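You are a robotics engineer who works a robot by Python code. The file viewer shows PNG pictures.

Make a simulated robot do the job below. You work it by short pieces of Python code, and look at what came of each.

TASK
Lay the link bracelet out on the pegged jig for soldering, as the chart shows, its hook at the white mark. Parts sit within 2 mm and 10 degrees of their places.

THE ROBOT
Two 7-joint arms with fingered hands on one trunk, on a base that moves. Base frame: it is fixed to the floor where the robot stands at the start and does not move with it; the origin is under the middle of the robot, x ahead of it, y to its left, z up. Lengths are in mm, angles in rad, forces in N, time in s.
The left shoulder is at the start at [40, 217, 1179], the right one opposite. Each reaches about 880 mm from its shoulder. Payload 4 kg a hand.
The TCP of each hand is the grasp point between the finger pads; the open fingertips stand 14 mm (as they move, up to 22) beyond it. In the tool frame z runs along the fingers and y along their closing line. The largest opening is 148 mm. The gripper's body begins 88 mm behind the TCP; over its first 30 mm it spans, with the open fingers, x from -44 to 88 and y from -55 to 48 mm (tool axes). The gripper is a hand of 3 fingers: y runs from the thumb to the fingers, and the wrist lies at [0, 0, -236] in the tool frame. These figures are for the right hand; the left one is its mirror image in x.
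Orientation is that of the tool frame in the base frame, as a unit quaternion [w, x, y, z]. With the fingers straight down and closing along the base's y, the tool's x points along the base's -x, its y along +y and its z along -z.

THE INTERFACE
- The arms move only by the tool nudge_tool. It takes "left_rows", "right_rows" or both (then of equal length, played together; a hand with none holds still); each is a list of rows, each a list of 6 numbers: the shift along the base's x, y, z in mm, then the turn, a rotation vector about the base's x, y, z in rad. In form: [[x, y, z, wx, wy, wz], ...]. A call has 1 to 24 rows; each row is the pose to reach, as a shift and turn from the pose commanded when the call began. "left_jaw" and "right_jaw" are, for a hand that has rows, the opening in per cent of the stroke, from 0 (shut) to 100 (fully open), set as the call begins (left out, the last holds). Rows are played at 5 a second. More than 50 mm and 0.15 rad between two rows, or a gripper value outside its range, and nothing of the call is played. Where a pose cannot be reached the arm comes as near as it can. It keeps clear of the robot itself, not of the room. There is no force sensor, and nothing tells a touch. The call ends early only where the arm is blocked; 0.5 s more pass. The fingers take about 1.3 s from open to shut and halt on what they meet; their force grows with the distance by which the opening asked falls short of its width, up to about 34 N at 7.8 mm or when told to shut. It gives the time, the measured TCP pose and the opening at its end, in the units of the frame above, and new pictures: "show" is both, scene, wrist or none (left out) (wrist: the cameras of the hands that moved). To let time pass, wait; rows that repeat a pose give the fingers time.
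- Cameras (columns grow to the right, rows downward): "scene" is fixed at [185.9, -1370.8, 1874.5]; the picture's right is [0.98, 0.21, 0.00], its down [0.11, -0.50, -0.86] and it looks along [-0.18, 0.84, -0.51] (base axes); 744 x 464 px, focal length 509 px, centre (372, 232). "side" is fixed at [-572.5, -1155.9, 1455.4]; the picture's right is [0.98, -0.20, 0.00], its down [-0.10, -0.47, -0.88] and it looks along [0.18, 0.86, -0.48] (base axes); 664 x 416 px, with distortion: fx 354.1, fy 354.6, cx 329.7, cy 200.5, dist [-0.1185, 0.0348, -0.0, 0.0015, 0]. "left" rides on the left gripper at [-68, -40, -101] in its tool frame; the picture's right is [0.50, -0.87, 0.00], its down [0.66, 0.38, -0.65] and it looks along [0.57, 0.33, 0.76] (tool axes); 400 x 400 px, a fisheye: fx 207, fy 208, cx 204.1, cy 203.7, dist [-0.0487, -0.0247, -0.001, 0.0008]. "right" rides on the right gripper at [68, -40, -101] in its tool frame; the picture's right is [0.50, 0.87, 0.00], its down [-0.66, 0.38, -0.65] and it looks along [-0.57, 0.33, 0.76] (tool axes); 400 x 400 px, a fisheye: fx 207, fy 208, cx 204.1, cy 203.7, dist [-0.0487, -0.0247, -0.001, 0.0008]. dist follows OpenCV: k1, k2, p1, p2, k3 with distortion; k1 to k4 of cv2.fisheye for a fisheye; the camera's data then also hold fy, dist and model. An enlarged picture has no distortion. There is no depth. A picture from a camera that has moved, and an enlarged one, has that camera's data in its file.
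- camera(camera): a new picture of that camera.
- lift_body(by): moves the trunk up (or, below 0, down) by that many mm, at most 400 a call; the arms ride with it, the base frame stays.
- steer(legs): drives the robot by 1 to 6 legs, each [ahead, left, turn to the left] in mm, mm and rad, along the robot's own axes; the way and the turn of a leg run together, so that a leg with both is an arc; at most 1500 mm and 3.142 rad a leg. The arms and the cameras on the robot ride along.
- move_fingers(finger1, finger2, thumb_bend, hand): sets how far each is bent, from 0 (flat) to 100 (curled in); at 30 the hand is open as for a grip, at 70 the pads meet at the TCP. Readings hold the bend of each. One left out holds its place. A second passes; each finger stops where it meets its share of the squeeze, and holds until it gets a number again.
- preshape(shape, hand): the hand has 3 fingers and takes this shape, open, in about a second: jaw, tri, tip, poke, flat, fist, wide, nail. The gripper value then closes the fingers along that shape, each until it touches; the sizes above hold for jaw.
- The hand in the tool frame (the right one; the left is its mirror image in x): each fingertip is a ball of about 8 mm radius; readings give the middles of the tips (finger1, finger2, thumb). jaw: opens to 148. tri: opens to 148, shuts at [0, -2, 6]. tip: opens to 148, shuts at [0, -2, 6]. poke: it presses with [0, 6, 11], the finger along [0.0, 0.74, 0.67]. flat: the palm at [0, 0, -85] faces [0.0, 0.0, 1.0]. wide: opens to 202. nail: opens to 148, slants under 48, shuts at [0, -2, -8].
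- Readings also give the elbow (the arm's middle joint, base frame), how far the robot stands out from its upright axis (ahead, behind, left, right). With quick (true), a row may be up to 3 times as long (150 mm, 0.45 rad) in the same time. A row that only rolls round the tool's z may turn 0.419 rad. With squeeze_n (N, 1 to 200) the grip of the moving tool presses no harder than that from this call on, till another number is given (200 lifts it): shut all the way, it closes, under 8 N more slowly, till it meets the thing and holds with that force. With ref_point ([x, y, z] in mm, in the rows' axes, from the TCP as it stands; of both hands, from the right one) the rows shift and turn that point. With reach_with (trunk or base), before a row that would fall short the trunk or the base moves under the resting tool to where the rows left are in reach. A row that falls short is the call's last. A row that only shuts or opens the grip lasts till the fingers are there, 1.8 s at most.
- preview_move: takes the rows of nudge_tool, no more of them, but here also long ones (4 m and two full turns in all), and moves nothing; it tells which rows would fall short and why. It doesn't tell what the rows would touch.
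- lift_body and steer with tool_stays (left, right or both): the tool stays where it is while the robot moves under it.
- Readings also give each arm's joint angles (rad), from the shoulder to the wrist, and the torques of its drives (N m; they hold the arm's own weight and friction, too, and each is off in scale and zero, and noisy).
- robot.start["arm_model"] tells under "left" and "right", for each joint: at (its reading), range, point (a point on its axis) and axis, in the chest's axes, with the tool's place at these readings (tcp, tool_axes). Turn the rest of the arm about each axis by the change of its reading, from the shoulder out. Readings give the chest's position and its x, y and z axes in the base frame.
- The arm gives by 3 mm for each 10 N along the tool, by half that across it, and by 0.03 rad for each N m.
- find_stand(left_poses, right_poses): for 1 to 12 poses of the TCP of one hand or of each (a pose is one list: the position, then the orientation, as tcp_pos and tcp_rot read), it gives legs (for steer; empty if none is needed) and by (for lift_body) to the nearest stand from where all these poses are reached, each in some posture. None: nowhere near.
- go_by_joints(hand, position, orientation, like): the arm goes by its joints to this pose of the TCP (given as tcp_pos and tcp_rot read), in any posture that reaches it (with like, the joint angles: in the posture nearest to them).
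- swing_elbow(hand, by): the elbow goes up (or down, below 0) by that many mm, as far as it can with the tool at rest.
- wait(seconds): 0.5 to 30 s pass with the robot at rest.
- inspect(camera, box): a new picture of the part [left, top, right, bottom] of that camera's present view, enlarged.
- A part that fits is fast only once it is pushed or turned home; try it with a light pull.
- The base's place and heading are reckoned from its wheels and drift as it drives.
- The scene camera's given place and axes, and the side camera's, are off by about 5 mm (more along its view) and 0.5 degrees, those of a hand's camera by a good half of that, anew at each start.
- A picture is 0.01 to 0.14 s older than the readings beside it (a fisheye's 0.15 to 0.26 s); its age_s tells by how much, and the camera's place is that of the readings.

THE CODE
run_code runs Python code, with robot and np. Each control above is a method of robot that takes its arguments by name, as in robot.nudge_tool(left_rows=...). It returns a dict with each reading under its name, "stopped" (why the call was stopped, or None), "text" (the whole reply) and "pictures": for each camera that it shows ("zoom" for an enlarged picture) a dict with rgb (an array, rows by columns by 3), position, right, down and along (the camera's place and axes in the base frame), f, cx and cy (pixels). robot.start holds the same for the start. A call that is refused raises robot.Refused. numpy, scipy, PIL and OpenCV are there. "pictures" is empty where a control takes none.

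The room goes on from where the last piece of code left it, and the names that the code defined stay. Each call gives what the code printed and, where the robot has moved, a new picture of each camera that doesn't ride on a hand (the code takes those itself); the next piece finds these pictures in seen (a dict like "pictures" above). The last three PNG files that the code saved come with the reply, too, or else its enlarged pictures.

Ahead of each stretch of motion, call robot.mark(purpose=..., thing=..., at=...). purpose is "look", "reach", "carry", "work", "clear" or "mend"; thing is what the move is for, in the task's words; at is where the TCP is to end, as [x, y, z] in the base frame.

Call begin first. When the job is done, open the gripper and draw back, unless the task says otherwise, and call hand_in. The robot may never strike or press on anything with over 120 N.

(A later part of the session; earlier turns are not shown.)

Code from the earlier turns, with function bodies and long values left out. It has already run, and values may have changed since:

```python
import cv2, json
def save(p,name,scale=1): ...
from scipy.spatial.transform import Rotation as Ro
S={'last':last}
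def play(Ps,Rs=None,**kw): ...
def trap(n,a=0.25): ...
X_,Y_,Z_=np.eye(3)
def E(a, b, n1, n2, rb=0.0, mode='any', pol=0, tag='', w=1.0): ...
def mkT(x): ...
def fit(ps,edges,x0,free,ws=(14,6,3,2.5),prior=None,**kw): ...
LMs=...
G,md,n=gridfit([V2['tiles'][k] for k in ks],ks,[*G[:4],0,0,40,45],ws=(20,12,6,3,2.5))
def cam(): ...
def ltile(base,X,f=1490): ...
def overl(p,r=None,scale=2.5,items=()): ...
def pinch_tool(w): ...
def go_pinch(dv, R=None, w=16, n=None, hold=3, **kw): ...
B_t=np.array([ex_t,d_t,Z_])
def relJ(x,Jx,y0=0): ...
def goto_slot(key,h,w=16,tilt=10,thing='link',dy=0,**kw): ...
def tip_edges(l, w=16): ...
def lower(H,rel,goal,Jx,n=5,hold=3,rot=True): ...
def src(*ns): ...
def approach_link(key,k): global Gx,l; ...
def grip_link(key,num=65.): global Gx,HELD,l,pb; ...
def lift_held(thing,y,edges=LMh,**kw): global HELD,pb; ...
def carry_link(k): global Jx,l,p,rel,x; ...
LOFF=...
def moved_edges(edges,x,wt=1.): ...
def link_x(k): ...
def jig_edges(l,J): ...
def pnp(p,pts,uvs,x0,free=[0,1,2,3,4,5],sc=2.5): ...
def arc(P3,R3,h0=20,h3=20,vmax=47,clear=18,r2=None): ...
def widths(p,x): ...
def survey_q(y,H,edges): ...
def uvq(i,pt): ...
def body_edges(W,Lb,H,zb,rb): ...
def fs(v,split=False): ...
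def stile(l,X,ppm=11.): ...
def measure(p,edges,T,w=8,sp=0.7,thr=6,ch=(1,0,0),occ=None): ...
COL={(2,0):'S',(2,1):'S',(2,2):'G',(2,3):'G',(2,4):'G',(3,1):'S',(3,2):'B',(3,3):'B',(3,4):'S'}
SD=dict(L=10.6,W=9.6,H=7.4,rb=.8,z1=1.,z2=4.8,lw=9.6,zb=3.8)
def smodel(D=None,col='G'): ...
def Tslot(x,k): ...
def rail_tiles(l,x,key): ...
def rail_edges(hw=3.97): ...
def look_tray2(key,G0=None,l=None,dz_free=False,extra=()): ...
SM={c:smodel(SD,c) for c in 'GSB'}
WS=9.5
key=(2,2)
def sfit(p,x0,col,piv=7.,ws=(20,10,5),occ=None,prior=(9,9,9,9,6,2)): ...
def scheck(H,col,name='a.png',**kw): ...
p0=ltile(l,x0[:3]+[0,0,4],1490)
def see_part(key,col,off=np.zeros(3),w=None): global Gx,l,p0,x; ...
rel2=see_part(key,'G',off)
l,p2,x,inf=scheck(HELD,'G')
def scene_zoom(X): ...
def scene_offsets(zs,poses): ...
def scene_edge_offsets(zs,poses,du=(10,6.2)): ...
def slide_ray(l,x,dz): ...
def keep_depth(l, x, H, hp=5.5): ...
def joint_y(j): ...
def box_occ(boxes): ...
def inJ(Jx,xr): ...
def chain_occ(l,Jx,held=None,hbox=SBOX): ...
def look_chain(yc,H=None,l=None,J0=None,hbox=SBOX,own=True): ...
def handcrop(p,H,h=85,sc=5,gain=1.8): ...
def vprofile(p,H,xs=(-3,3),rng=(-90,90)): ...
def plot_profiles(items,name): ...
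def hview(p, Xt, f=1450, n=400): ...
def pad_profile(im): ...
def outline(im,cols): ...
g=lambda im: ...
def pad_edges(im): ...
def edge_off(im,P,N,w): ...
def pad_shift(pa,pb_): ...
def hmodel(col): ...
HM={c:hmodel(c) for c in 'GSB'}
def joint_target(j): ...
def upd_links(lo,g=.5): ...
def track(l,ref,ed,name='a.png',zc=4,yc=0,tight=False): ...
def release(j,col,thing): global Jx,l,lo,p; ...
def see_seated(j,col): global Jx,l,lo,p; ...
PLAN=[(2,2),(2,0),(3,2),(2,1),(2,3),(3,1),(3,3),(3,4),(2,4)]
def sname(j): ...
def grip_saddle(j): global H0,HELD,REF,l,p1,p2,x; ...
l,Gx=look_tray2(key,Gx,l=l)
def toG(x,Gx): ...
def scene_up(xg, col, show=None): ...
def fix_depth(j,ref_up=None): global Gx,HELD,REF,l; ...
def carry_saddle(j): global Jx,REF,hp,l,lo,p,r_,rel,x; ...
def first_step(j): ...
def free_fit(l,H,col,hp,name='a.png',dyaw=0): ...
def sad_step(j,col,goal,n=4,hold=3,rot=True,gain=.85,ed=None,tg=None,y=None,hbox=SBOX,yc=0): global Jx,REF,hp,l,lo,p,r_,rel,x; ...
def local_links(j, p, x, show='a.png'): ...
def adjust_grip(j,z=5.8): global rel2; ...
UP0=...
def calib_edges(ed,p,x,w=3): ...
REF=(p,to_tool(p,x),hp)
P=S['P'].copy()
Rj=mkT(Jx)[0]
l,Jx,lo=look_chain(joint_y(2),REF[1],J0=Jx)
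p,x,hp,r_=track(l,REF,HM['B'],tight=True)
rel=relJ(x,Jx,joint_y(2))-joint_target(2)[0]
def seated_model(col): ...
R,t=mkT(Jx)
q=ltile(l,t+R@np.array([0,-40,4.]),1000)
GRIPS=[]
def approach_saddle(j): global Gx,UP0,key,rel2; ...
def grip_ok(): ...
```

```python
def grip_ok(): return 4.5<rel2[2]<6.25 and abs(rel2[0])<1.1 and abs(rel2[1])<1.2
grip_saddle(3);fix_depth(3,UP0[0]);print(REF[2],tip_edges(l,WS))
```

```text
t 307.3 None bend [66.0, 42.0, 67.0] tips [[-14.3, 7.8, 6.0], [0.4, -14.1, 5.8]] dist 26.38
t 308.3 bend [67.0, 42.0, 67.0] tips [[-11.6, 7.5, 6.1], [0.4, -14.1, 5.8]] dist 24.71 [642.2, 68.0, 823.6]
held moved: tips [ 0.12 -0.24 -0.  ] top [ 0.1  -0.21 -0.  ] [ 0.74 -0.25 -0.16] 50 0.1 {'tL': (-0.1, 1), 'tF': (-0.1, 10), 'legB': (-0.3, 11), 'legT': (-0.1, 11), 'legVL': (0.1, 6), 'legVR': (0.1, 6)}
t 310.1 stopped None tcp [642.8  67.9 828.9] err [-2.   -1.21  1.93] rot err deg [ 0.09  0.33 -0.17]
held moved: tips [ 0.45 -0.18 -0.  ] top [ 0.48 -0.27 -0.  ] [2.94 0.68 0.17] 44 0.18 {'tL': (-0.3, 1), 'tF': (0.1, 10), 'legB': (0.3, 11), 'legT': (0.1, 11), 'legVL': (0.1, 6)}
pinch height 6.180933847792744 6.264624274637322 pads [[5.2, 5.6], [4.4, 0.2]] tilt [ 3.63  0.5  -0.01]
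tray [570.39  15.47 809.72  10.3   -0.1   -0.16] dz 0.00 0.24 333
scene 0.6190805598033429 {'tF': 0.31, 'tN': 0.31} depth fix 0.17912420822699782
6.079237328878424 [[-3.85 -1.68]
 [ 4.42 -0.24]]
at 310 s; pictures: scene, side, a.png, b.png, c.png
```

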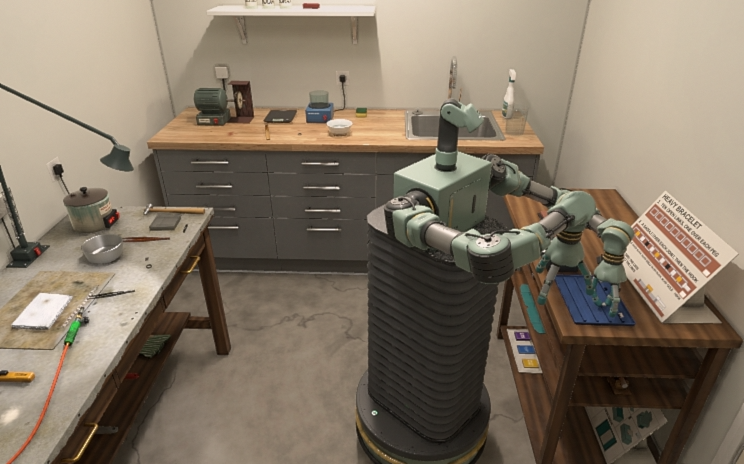

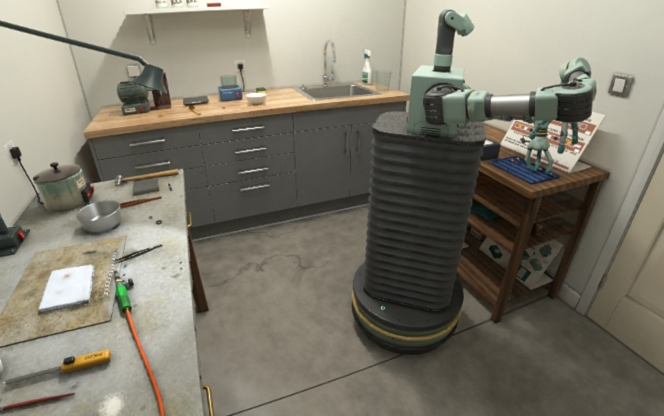

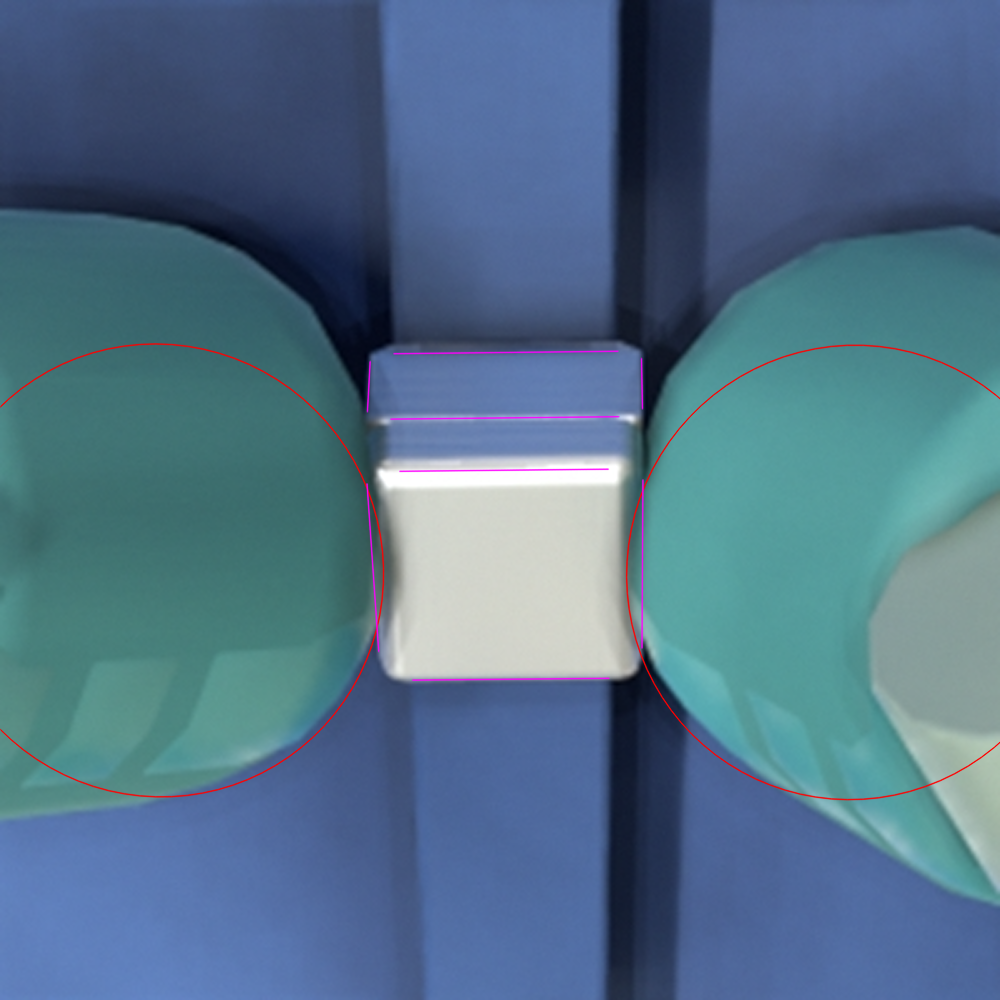

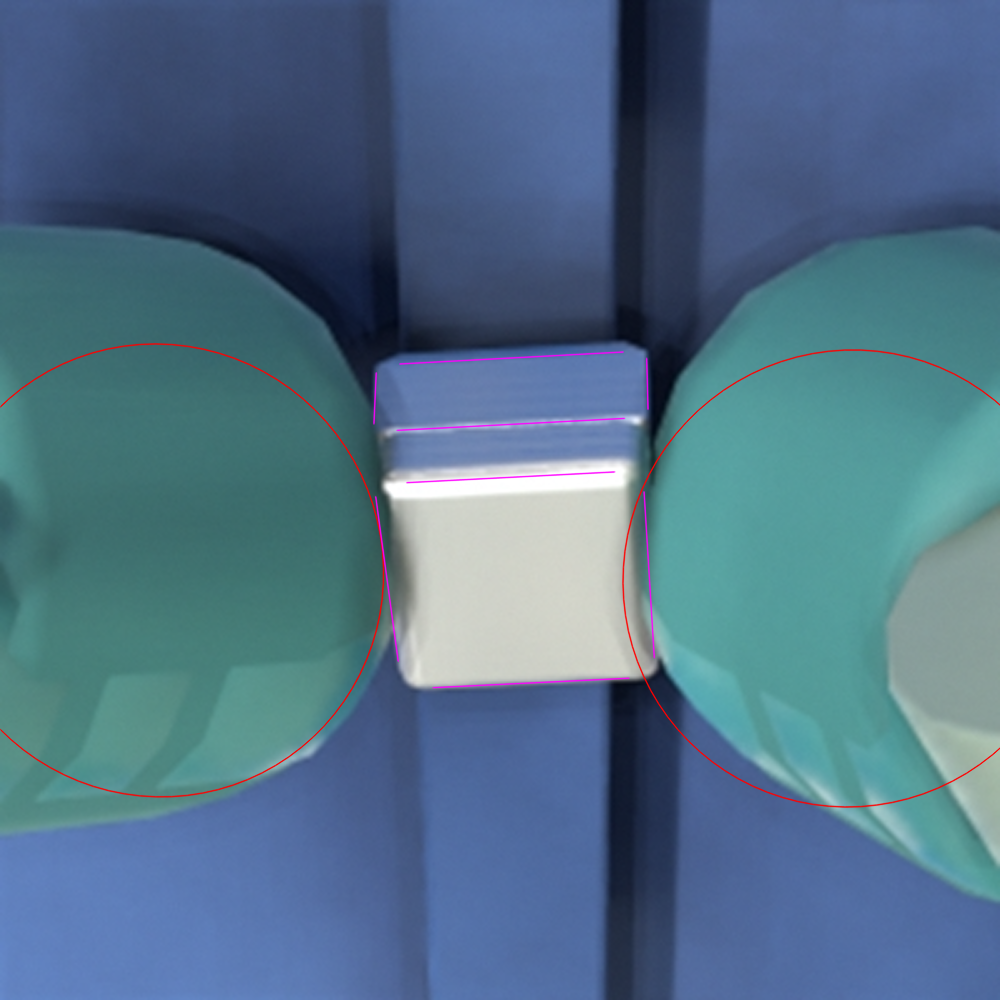

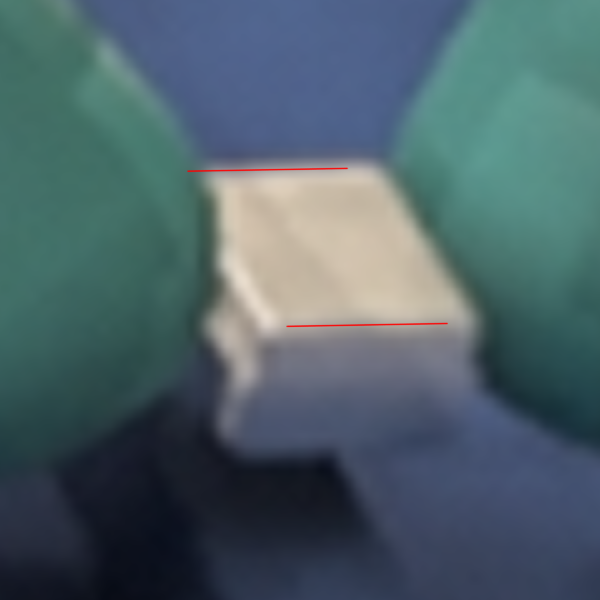

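```python
carry_saddle(3)
```

```text
arc len 586 rows 17 step 44 up 130 70 part clear 23 top 917
t 314.4 stopped None tcp [533.3 592.5 859.5] err [-0.53 -0.47  1.88] rot err deg [0.13 0.44 0.  ]
L1 [-0.28 -0.23 -0.2 ] n65  L2 [0.4  0.09 1.56] n68  L3 [ 0.34  0.15 -0.87] n97  L4 [ 0.32  0.39 -0.25] n37  L5 [-0.28  0.01  0.22] n65  L6 [-0.07  0.43  0.13] n134
chain [515.17 669.29 828.39  11.79  -0.08  -0.01] 660 0.22
pads [[9.0, -5.6], [3.4, -4.5]] in hand dx dz yaw pitch roll [ 0.04 -0.46 -1.26  0.39 -0.02] pinch height 6.54 {'tF': (0.1, 10), 'legVL': (-0.1, 3), 'tip': (0.0, 12), 'band': (0.1, 7)}
REL [ 2.48 -0.06 16.67 -1.36  0.59  0.48] target (array([ 0.34,  0.24,  0.  , -0.25,  0.  ,  0.  ]), np.float64(0.5370010319599137), np.float64(0.5096688976092938))
at 314 s; pictures: scene, side, a.png, b.png
```

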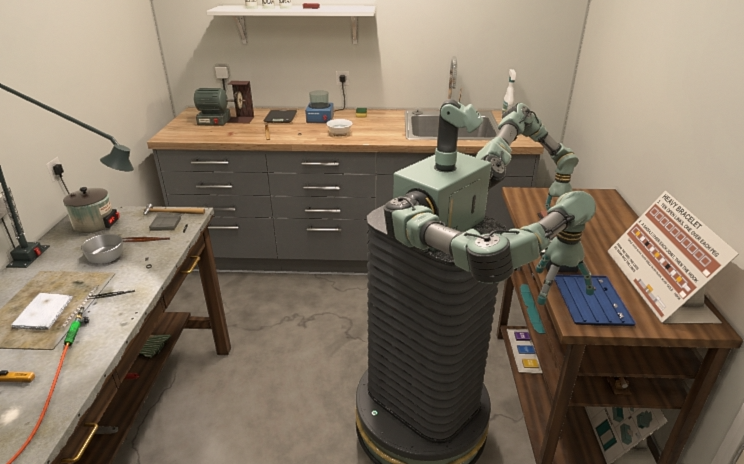

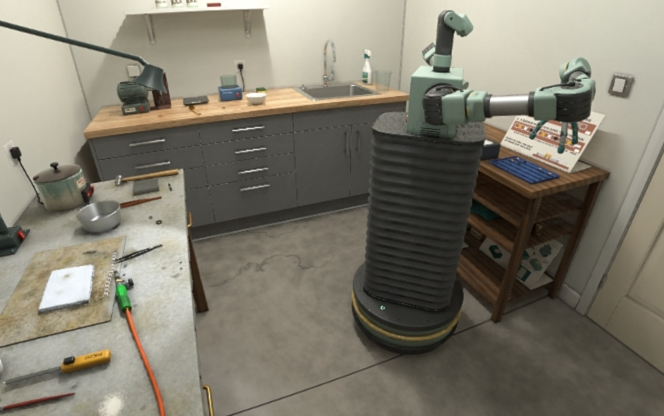

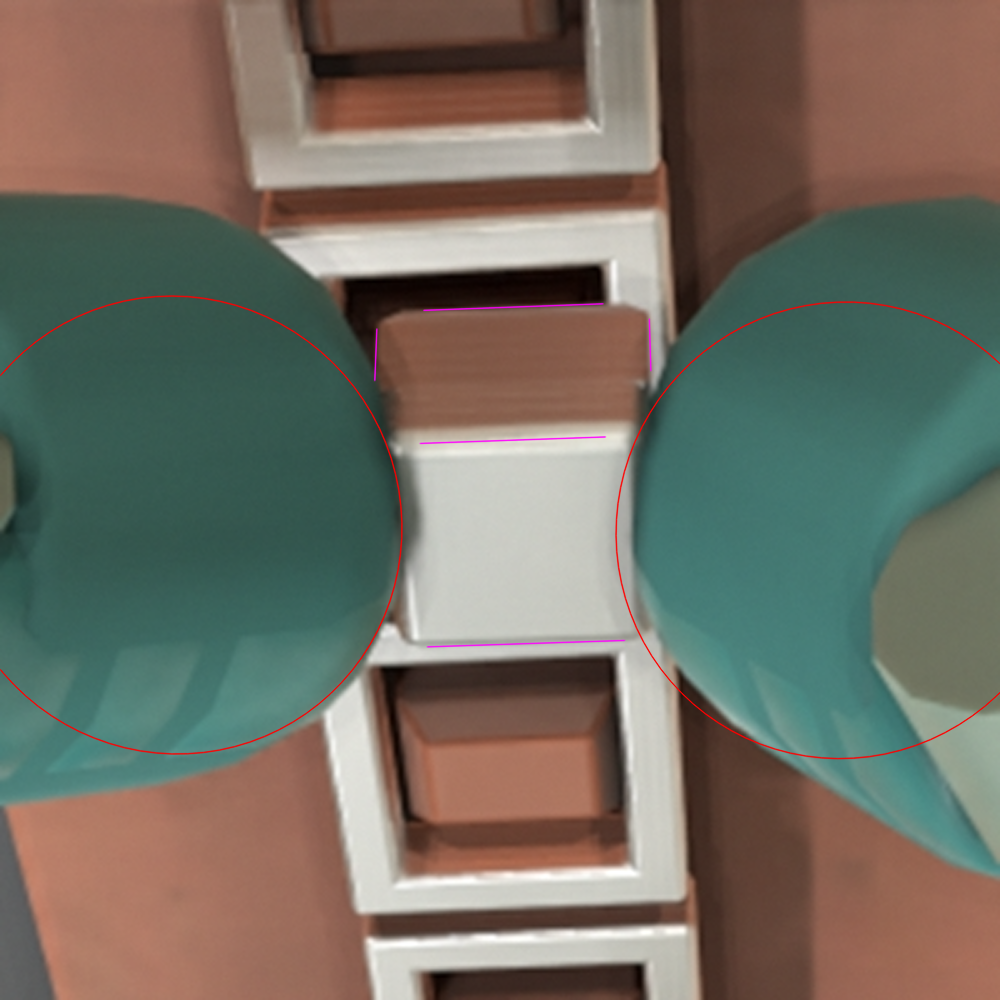

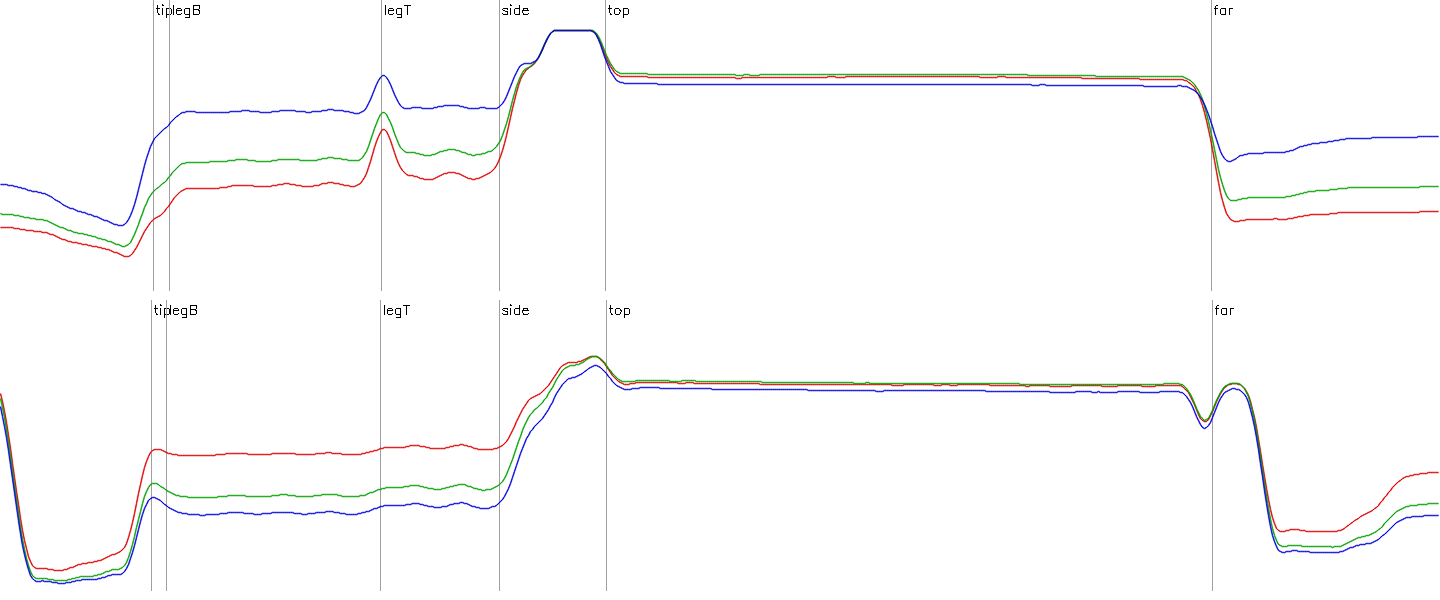

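```python
def overlay(pa,pb_,name='a.png'):
    Xt=pinch_tool(WS);A,B=hview(pa,Xt),hview(pb_,Xt);g=lambda im:cv2.Canny(cv2.GaussianBlur(im,(0,0),1.2),25,60)
    save({'rgb':np.dstack([g(A),g(B),g(B)])},name,2.5)
overlay(p2,p);print(S['last']['left_fingertips'],p2['f'],p['f'])
```

```text
[[-12.0, 5.7, 5.9], [51.9, 29.8, 5.9], [-0.1, -14.7, 6.2]] 1473.8 1477.4
at 314 s; pictures: a.png
```

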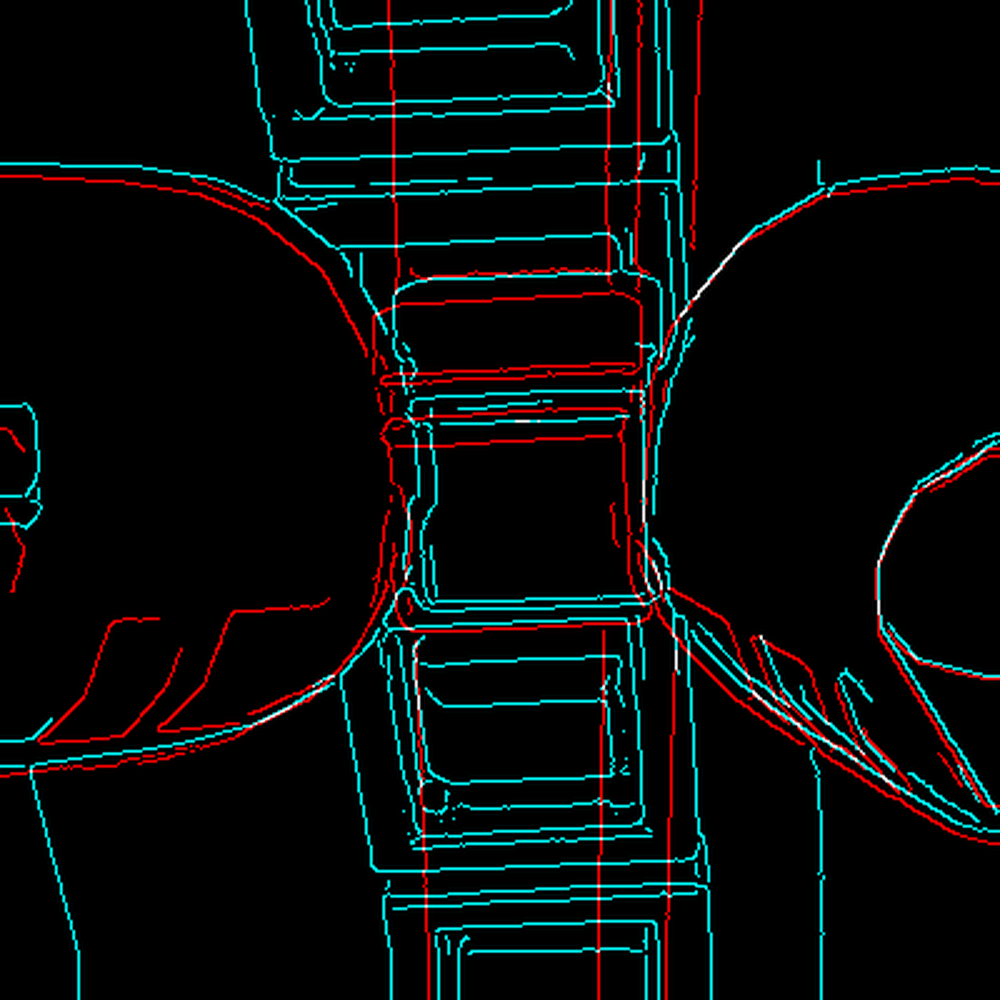

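```python
def lower(H,rel,goal,Jx,n=5,hold=3,rot=True):
    Rj=mkT(Jx)[0];dv=np.array(goal,float)-rel[:3];dr=-rel[3:]*rot;w=Rj@np.radians([dr[1],dr[2],dr[0]]);C=S['P']+S['R']@H[1]
    assert np.abs(dv[:2]).max()<5 and abs(dv[2])<16 and np.abs(dr).max()<13,'step too large'
    zs=[.12,.36,.6,.77,.88,.95,1] if n>=6 else trap(n,.4);Ps=[];Rs=[]
    for i,sz in enumerate(zs):
        sh=min(1,(i+1)/(3 if n>=6 else 2));R=Ro.from_rotvec(w*sh).as_matrix()@S['R'];Ps.append(C+Rj@(dv*[sh,sh,sz])-R@H[1]);Rs.append(R)
    return play(Ps+Ps[-1:]*hold,Rs+Rs[-1:]*hold)
def first_step(j,ya=-.15):
    col=COL[PLAN[j]];z=12.4-hp+.3*(rel[2]-17)
    sad_step(j,col,[0,ya,z],n=7,hold=2,gain=.8);local_links(j,p,x,None)
first_step(3,-.25)
```

```text
t 316.3 stopped None tcp [529.9 590.2 847.4] err [-2.02 -2.32  0.65] rot err deg [-0.12  0.22 -0.01]
L1 [-0.41 -0.14 -0.47] n57  L2 [0.23 0.23 1.2 ] n57  L3 [ 0.27  0.2  -0.75] n37  L5 [-0.29 -0.   -0.12] n108  L6 [-0.09  0.41  0.03] n117
chain [514.95 668.85 828.23  11.87  -0.    -0.08] 615 0.19
pads [[1.7, -0.7], [-1.1, -0.5]] in hand dx dz yaw pitch roll [-0.04  0.09  0.11  0.02  0.03] pinch height 6.46 {'tF': (-1.3, 10), 'legVL': (-0.2, 3), 'legVR': (-0.3, 6), 'tip': (-0.4, 12), 'band': (0.3, 9)}
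REL [-1.08  0.18  5.98  0.12 -0.26 -0.11] arm err [-1.58  0.4   0.22] touch at 4.09
link y {3: {}, 4: {'oF': 0.39, 'iF': 0.57}} table 0.14 0.33
at 316 s; pictures: scene, side, a.png
```

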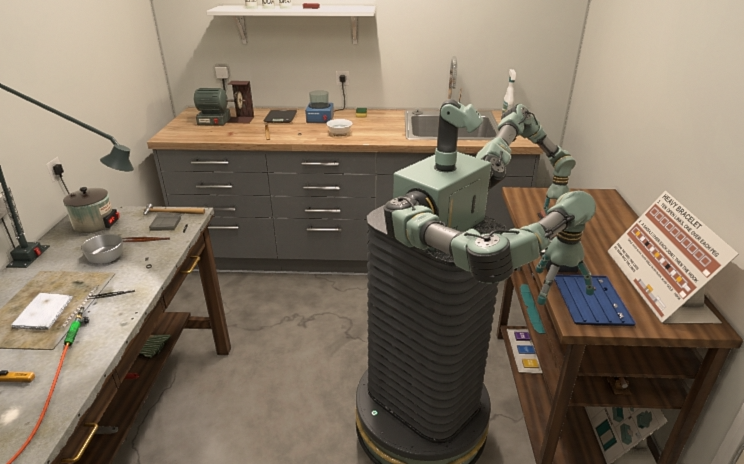

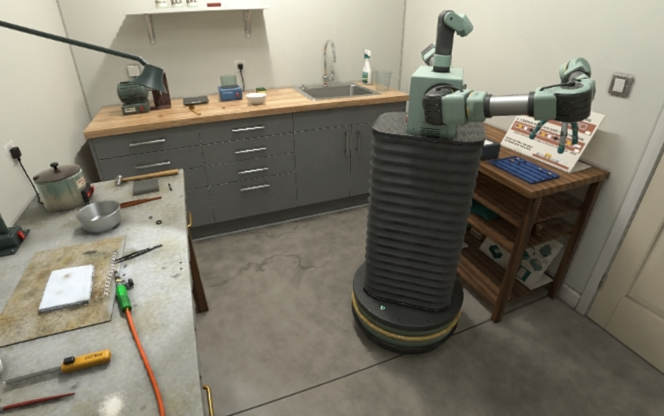

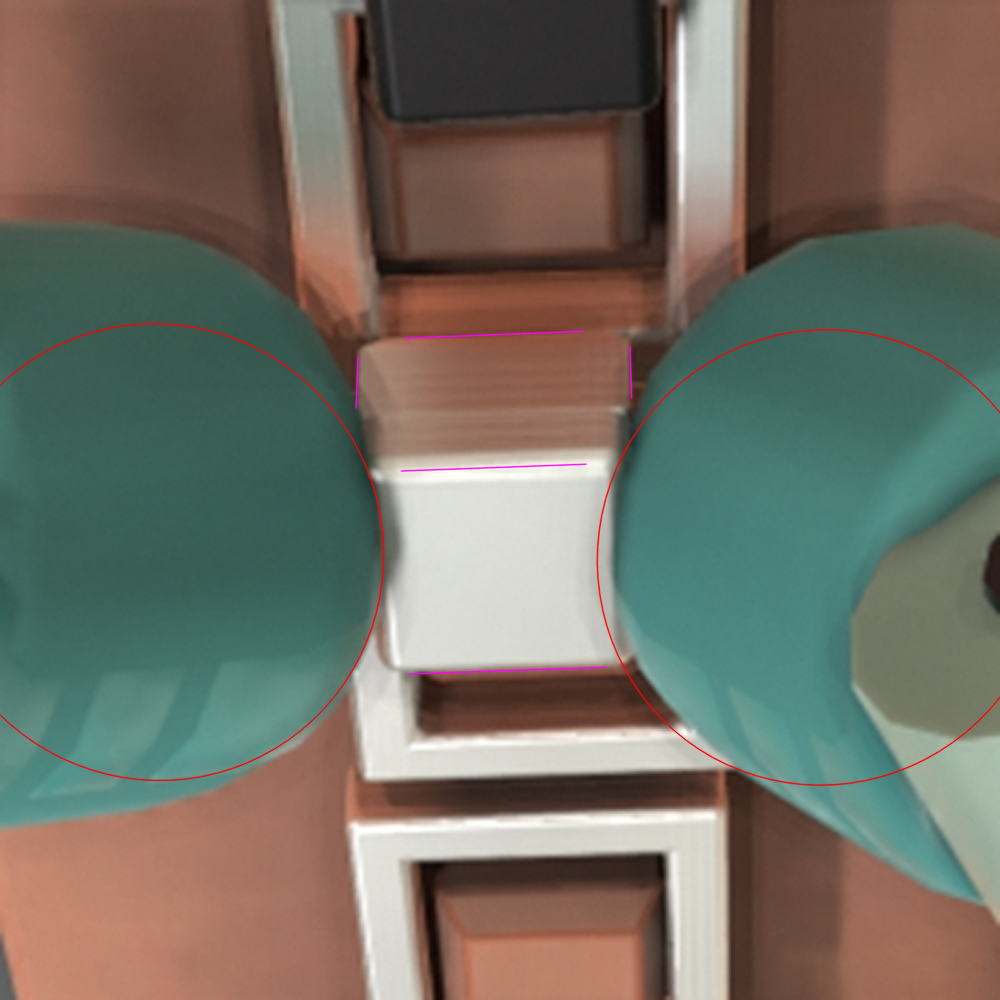

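```python
def centred(j,ya=-.2):
    tg,px_,py_=joint_target(j);return abs(rel[0])<px_+.05 and abs(rel[1]-ya)<max(.25,py_-.1) and abs(rel[3])<2.2 and abs(rel[4])<3
sad_step(3,'S',[0,-.25,5.8],n=2,rot=False,gain=.8)
if centred(3,-.25) and not S['moved']: xs=release(3,'S',sname(3))
```

```text
t 317.4 stopped None tcp [530.8 590.2 847.7] err [-2.04 -2.16  1.13] rot err deg [-0.12  0.22 -0.01]
L1 [-0.22 -0.12 -0.22] n56  L2 [0.23 0.21 1.21] n66  L3 [ 0.29  0.18 -0.73] n39  L5 [-0.3  -0.01  0.06] n108  L6 [-0.21  0.41  0.1 ] n117
chain [515.   669.77 829.08  11.79  -0.03  -0.14] 643 0.23
pads [[1.5, -0.7], [-1.2, -0.6]] in hand dx dz yaw pitch roll [-0.03  0.01  0.03  0.25  0.  ] pinch height 6.53 {'tF': (-0.3, 10), 'legVL': (-0.2, 3), 'legVR': (-0.3, 6), 'tip': (1.5, 12), 'band': (-0.2, 8)}
REL [-0.36 -0.77  5.85  0.05 -0.09 -0.21] arm err [-0.14 -0.61  0.05] touch at 4.02
at 317 s; pictures: scene, side, a.png
```

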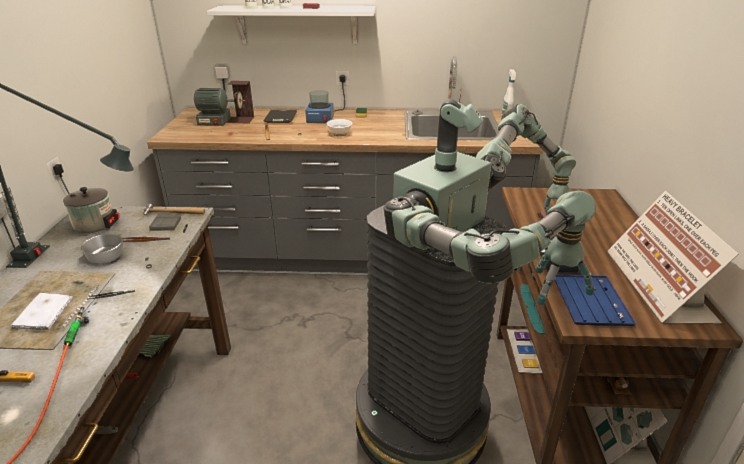

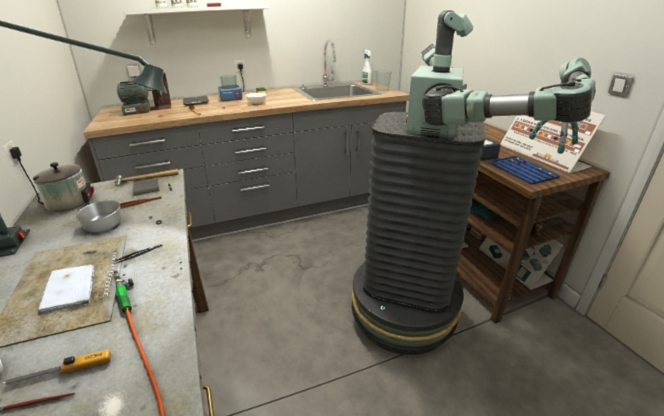

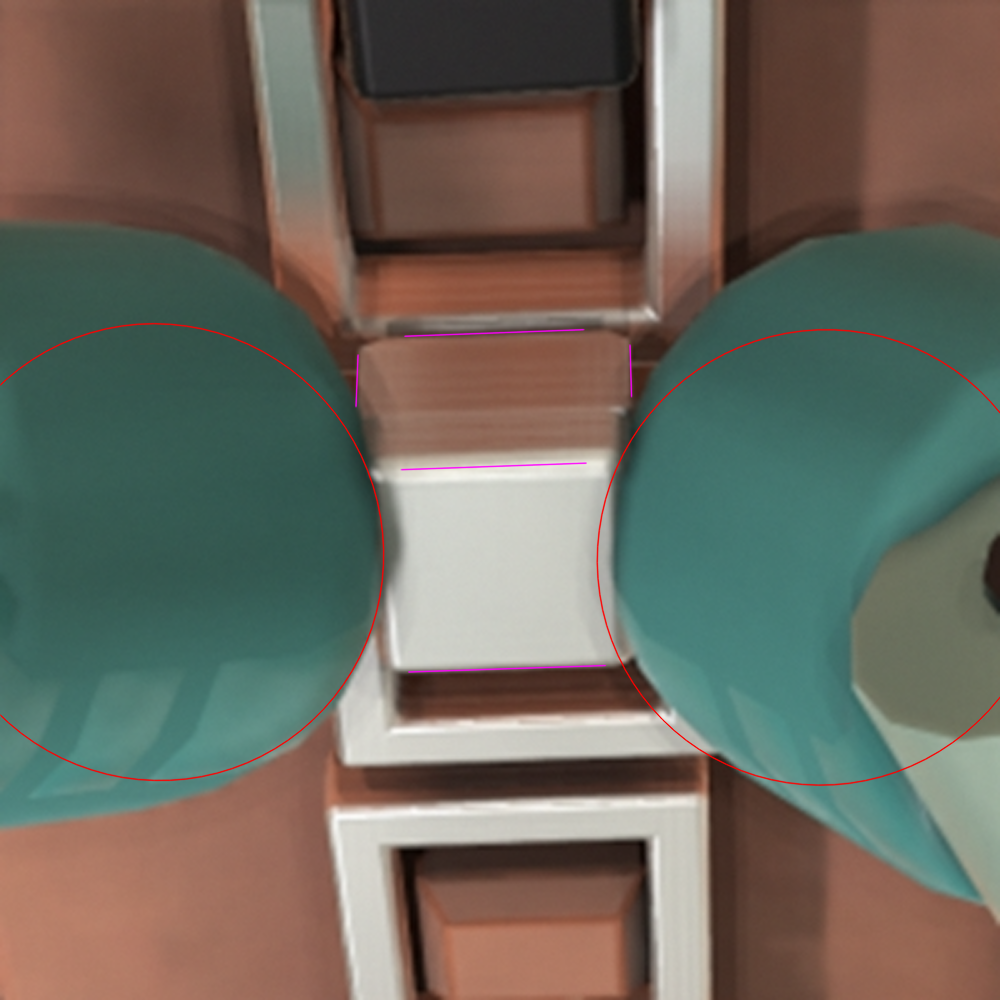

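```python
sad_step(3,'S',[0,-.25,5.8],n=2,rot=False,gain=.9)
if centred(3,-.25) and not S['moved']: xs=release(3,'S',sname(3))
```

```text
t 318.5 stopped None tcp [531.3 592.  847.6] err [-1.76 -0.88  1.08] rot err deg [-0.12  0.22 -0.01]
L1 [-0.25 -0.13 -0.23] n56  L2 [0.24 0.19 1.23] n66  L3 [ 0.28  0.17 -0.64] n35  L5 [-0.3   0.03  0.15] n113  L6 [-0.14  0.38 -0.09] n117
chain [515.5  669.23 827.64  11.83  -0.02  -0.11] 651 0.23
pads [[1.3, -0.6], [-1.1, -0.7]] in hand dx dz yaw pitch roll [-0.02  0.08  0.1   0.09  0.03] pinch height 6.47 {'tF': (-1.3, 10), 'legVL': (-0.2, 3), 'legVR': (-0.3, 6), 'tip': (-0.2, 12), 'band': (0.0, 11)}
REL [-0.13  0.21  5.16  0.1  -0.19 -0.19] arm err [-0.1   0.52 -0.64] touch at 4.08
at 319 s; pictures: scene, side, a.png
```

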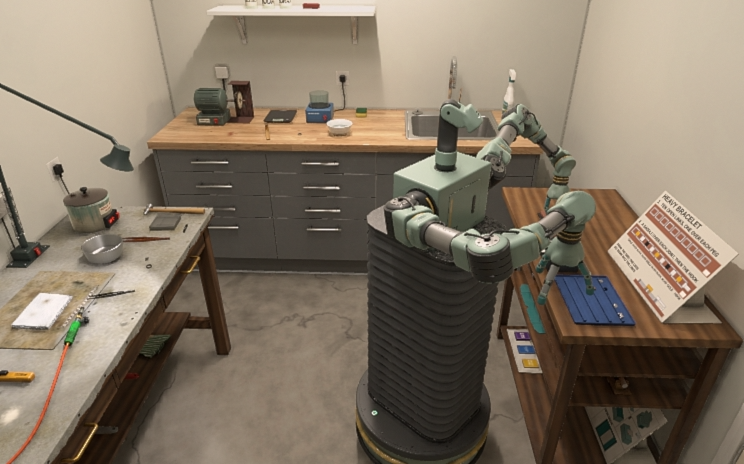

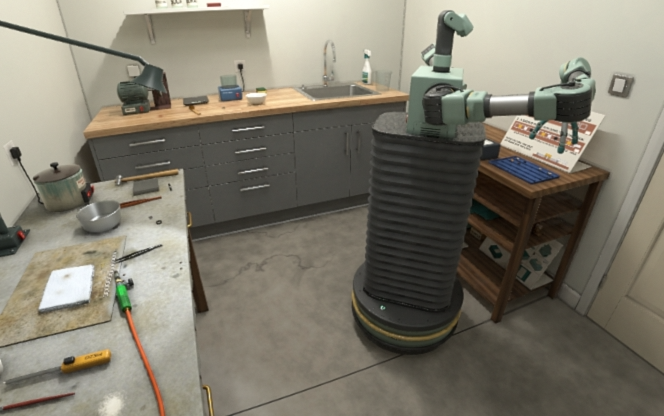

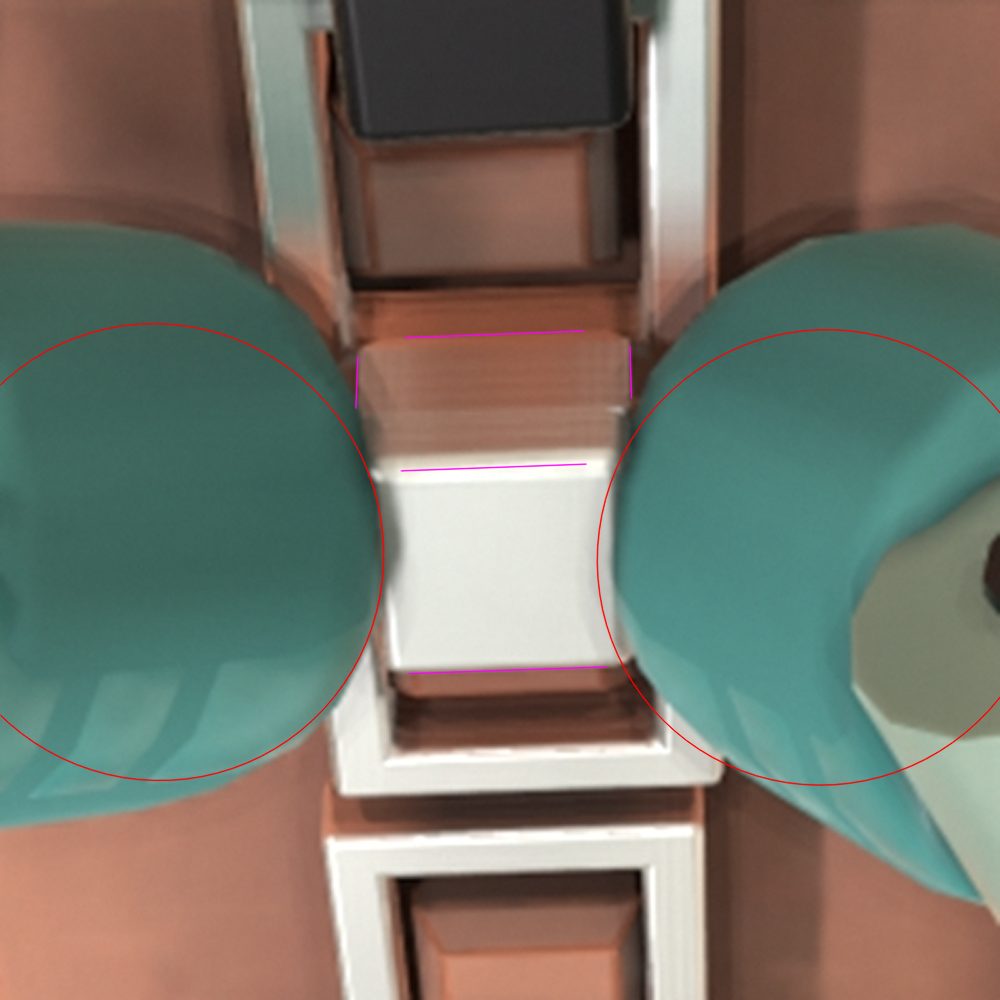

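```python
LOFF[3]=(.3,.17,-.7);LOFF[4]=(.36,.42,-.1);rel=relJ(x,Jx,joint_y(3))-joint_target(3)[0]
sad_step(3,'S',[-.05,-.2,5.3],n=2,rot=False,gain=.9)
if abs(rel[0])<.6 and -.8<rel[1]<.1 and not S['moved']: xs=release(3,'S',sname(3))
```

```text
t 319.6 stopped None tcp [531.2 592.  847.7] err [-1.96 -0.58  1.04] rot err deg [-0.12  0.22 -0.01]
L1 [-0.42 -0.16 -0.56] n57  L2 [0.22 0.21 1.21] n66  L3 [ 0.28  0.17 -0.81] n35  L5 [-0.34  0.01 -0.23] n113  L6 [-0.14  0.39 -0.05] n117
chain [515.52 669.2  827.74  11.84   0.    -0.14] 652 0.19
pads [[1.4, -0.6], [-1.1, -0.7]] in hand dx dz yaw pitch roll [-0.02  0.08  0.12  0.09  0.03] pinch height 6.46 {'tF': (-1.3, 10), 'legVL': (-0.2, 3), 'legVR': (-0.3, 6), 'tip': (-0.2, 12), 'band': (0.0, 11)}
REL [-0.1   0.21  5.19  0.27 -0.21 -0.16] arm err [-0.04  0.37 -0.11] touch at 4.09
at 320 s; pictures: scene, side, a.png
```

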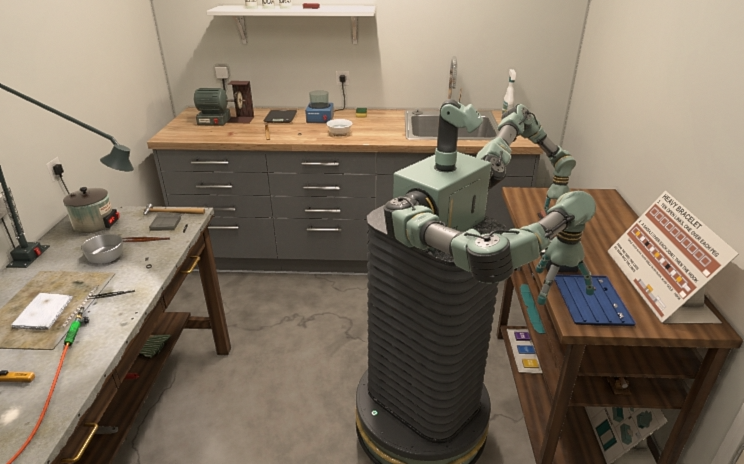

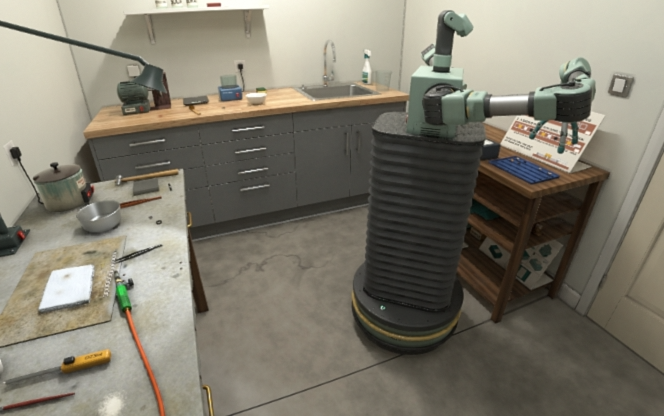

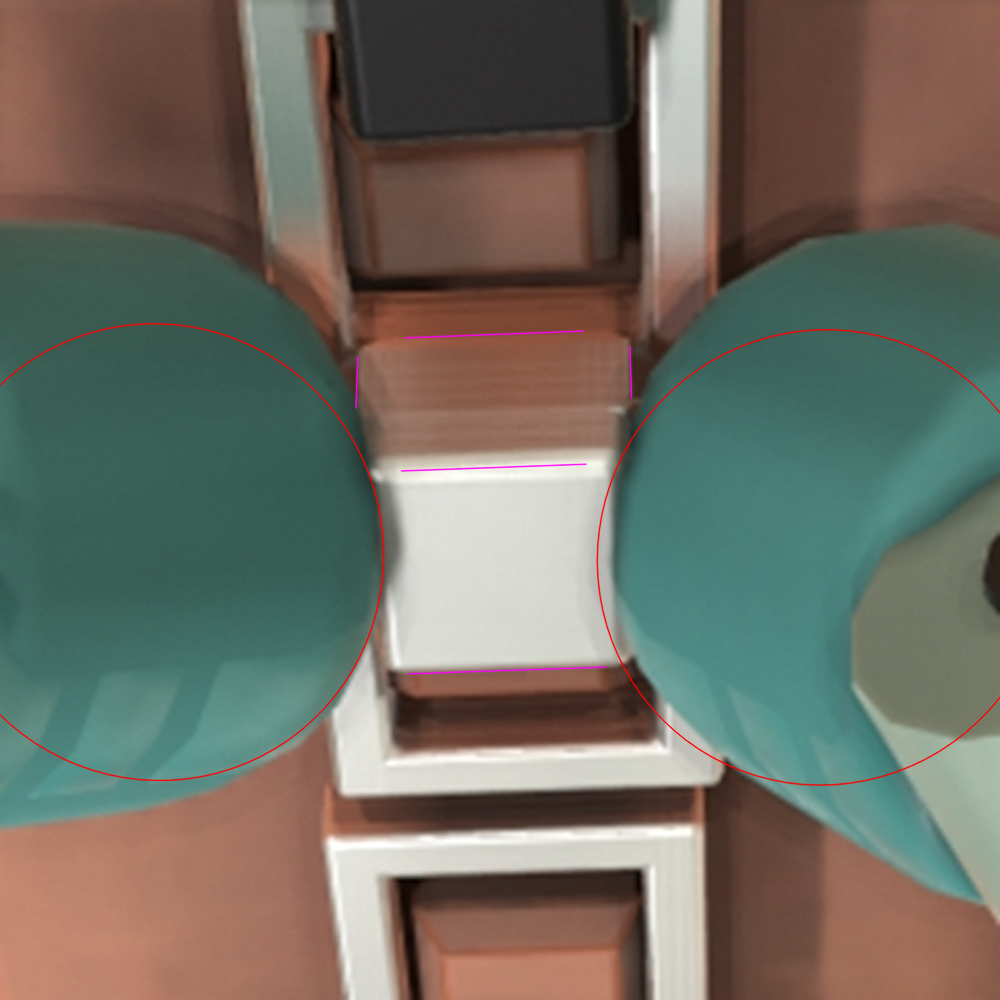

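```python
sad_step(3,'S',[-.1,-.2,5.3],n=2,rot=False,gain=1.)
if abs(rel[0])<.6 and -.8<rel[1]<.1 and not S['moved']: xs=release(3,'S',sname(3))
```

```text
t 320.7 stopped None tcp [531.2 592.  847.7] err [-2.04 -0.18  0.93] rot err deg [-0.12  0.22 -0.01]
L1 [-0.22 -0.03 -0.21] n56  L2 [0.21 0.22 1.21] n66  L3 [ 0.29  0.19 -0.82] n35  L5 [-0.3   0.    0.13] n113  L6 [-0.17  0.4   0.01] n117
chain [515.5  669.2  827.67  11.84   0.02  -0.15] 652 0.2
pads [[1.2, -0.6], [-1.1, -0.7]] in hand dx dz yaw pitch roll [-0.02  0.07  0.08  0.05  0.02] pinch height 6.47 {'tF': (-1.3, 10), 'legVL': (-0.2, 3), 'legVR': (-0.3, 6), 'tip': (-0.3, 12), 'band': (0.2, 9)}
REL [-0.1   0.2   5.17  0.22 -0.26 -0.15] arm err [ 0.    0.4  -0.13] touch at 4.08
at 321 s; pictures: scene, side, a.png
```

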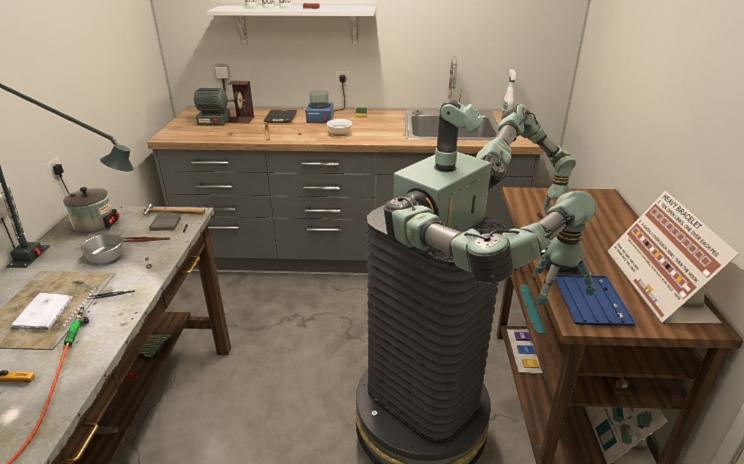

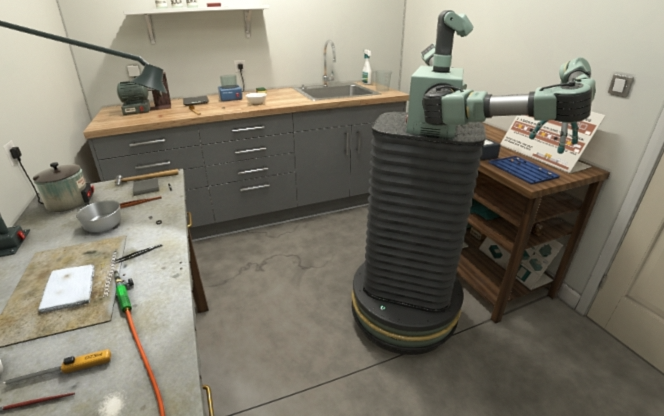

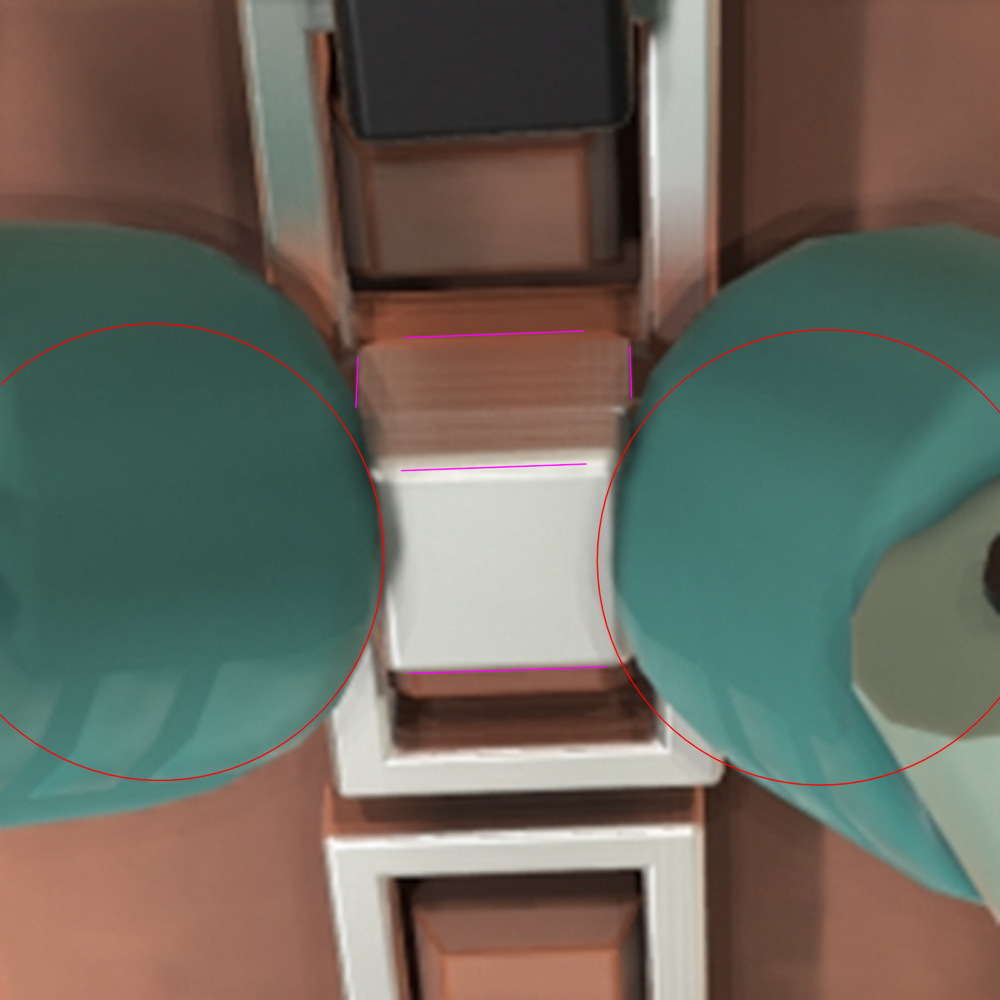

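```python
Rj=mkT(Jx)[0];P=S['P']+Rj@np.array([0,.45,.55]);play([(S['P']+P)/2,P,P,P,P])
def remeasure(j):
    global l,Jx,lo,p,x,hp,r_,rel
    l,Jx,lo=look_chain(joint_y(j),REF[1],J0=Jx);p,x,hp,r_=track(l,REF,HM[COL[PLAN[j]]],tight=True);rel=relJ(x,Jx,joint_y(j))-joint_target(j)[0];S['moved']=np.abs(pad_shift(REF[0],p)).max()>2.5;print('REL',rel)
remeasure(3)
if abs(rel[0])<.65 and -.85<rel[1]<.25 and not S['moved']: xs=release(3,'S',sname(3))
```

```text
t 321.8 stopped None tcp [530.8 591.5 849.8] err [-2.35 -1.12  2.48] rot err deg [-0.12  0.22 -0.01]
L1 [-0.21 -0.1  -0.26] n56  L2 [0.22 0.26 1.22] n66  L3 [ 0.27  0.24 -0.37] n37  L5 [-0.29 -0.03  0.1 ] n111  L6 [-0.17  0.41  0.21] n134
chain [515.48 669.04 827.87  11.74  -0.06  -0.1 ] 650 0.18
pads [[1.5, -0.7], [-1.1, -0.7]] in hand dx dz yaw pitch roll [-0.03  0.11  0.15  0.08  0.03] pinch height 6.44 {'tF': (-1.4, 10), 'legVL': (-0.2, 3), 'legVR': (-0.3, 6), 'tip': (-0.2, 12), 'band': (-0.1, 12)}
REL [-0.16  0.51  6.35  0.32 -0.24 -0.12]
at 322 s; pictures: scene, side, a.png
```

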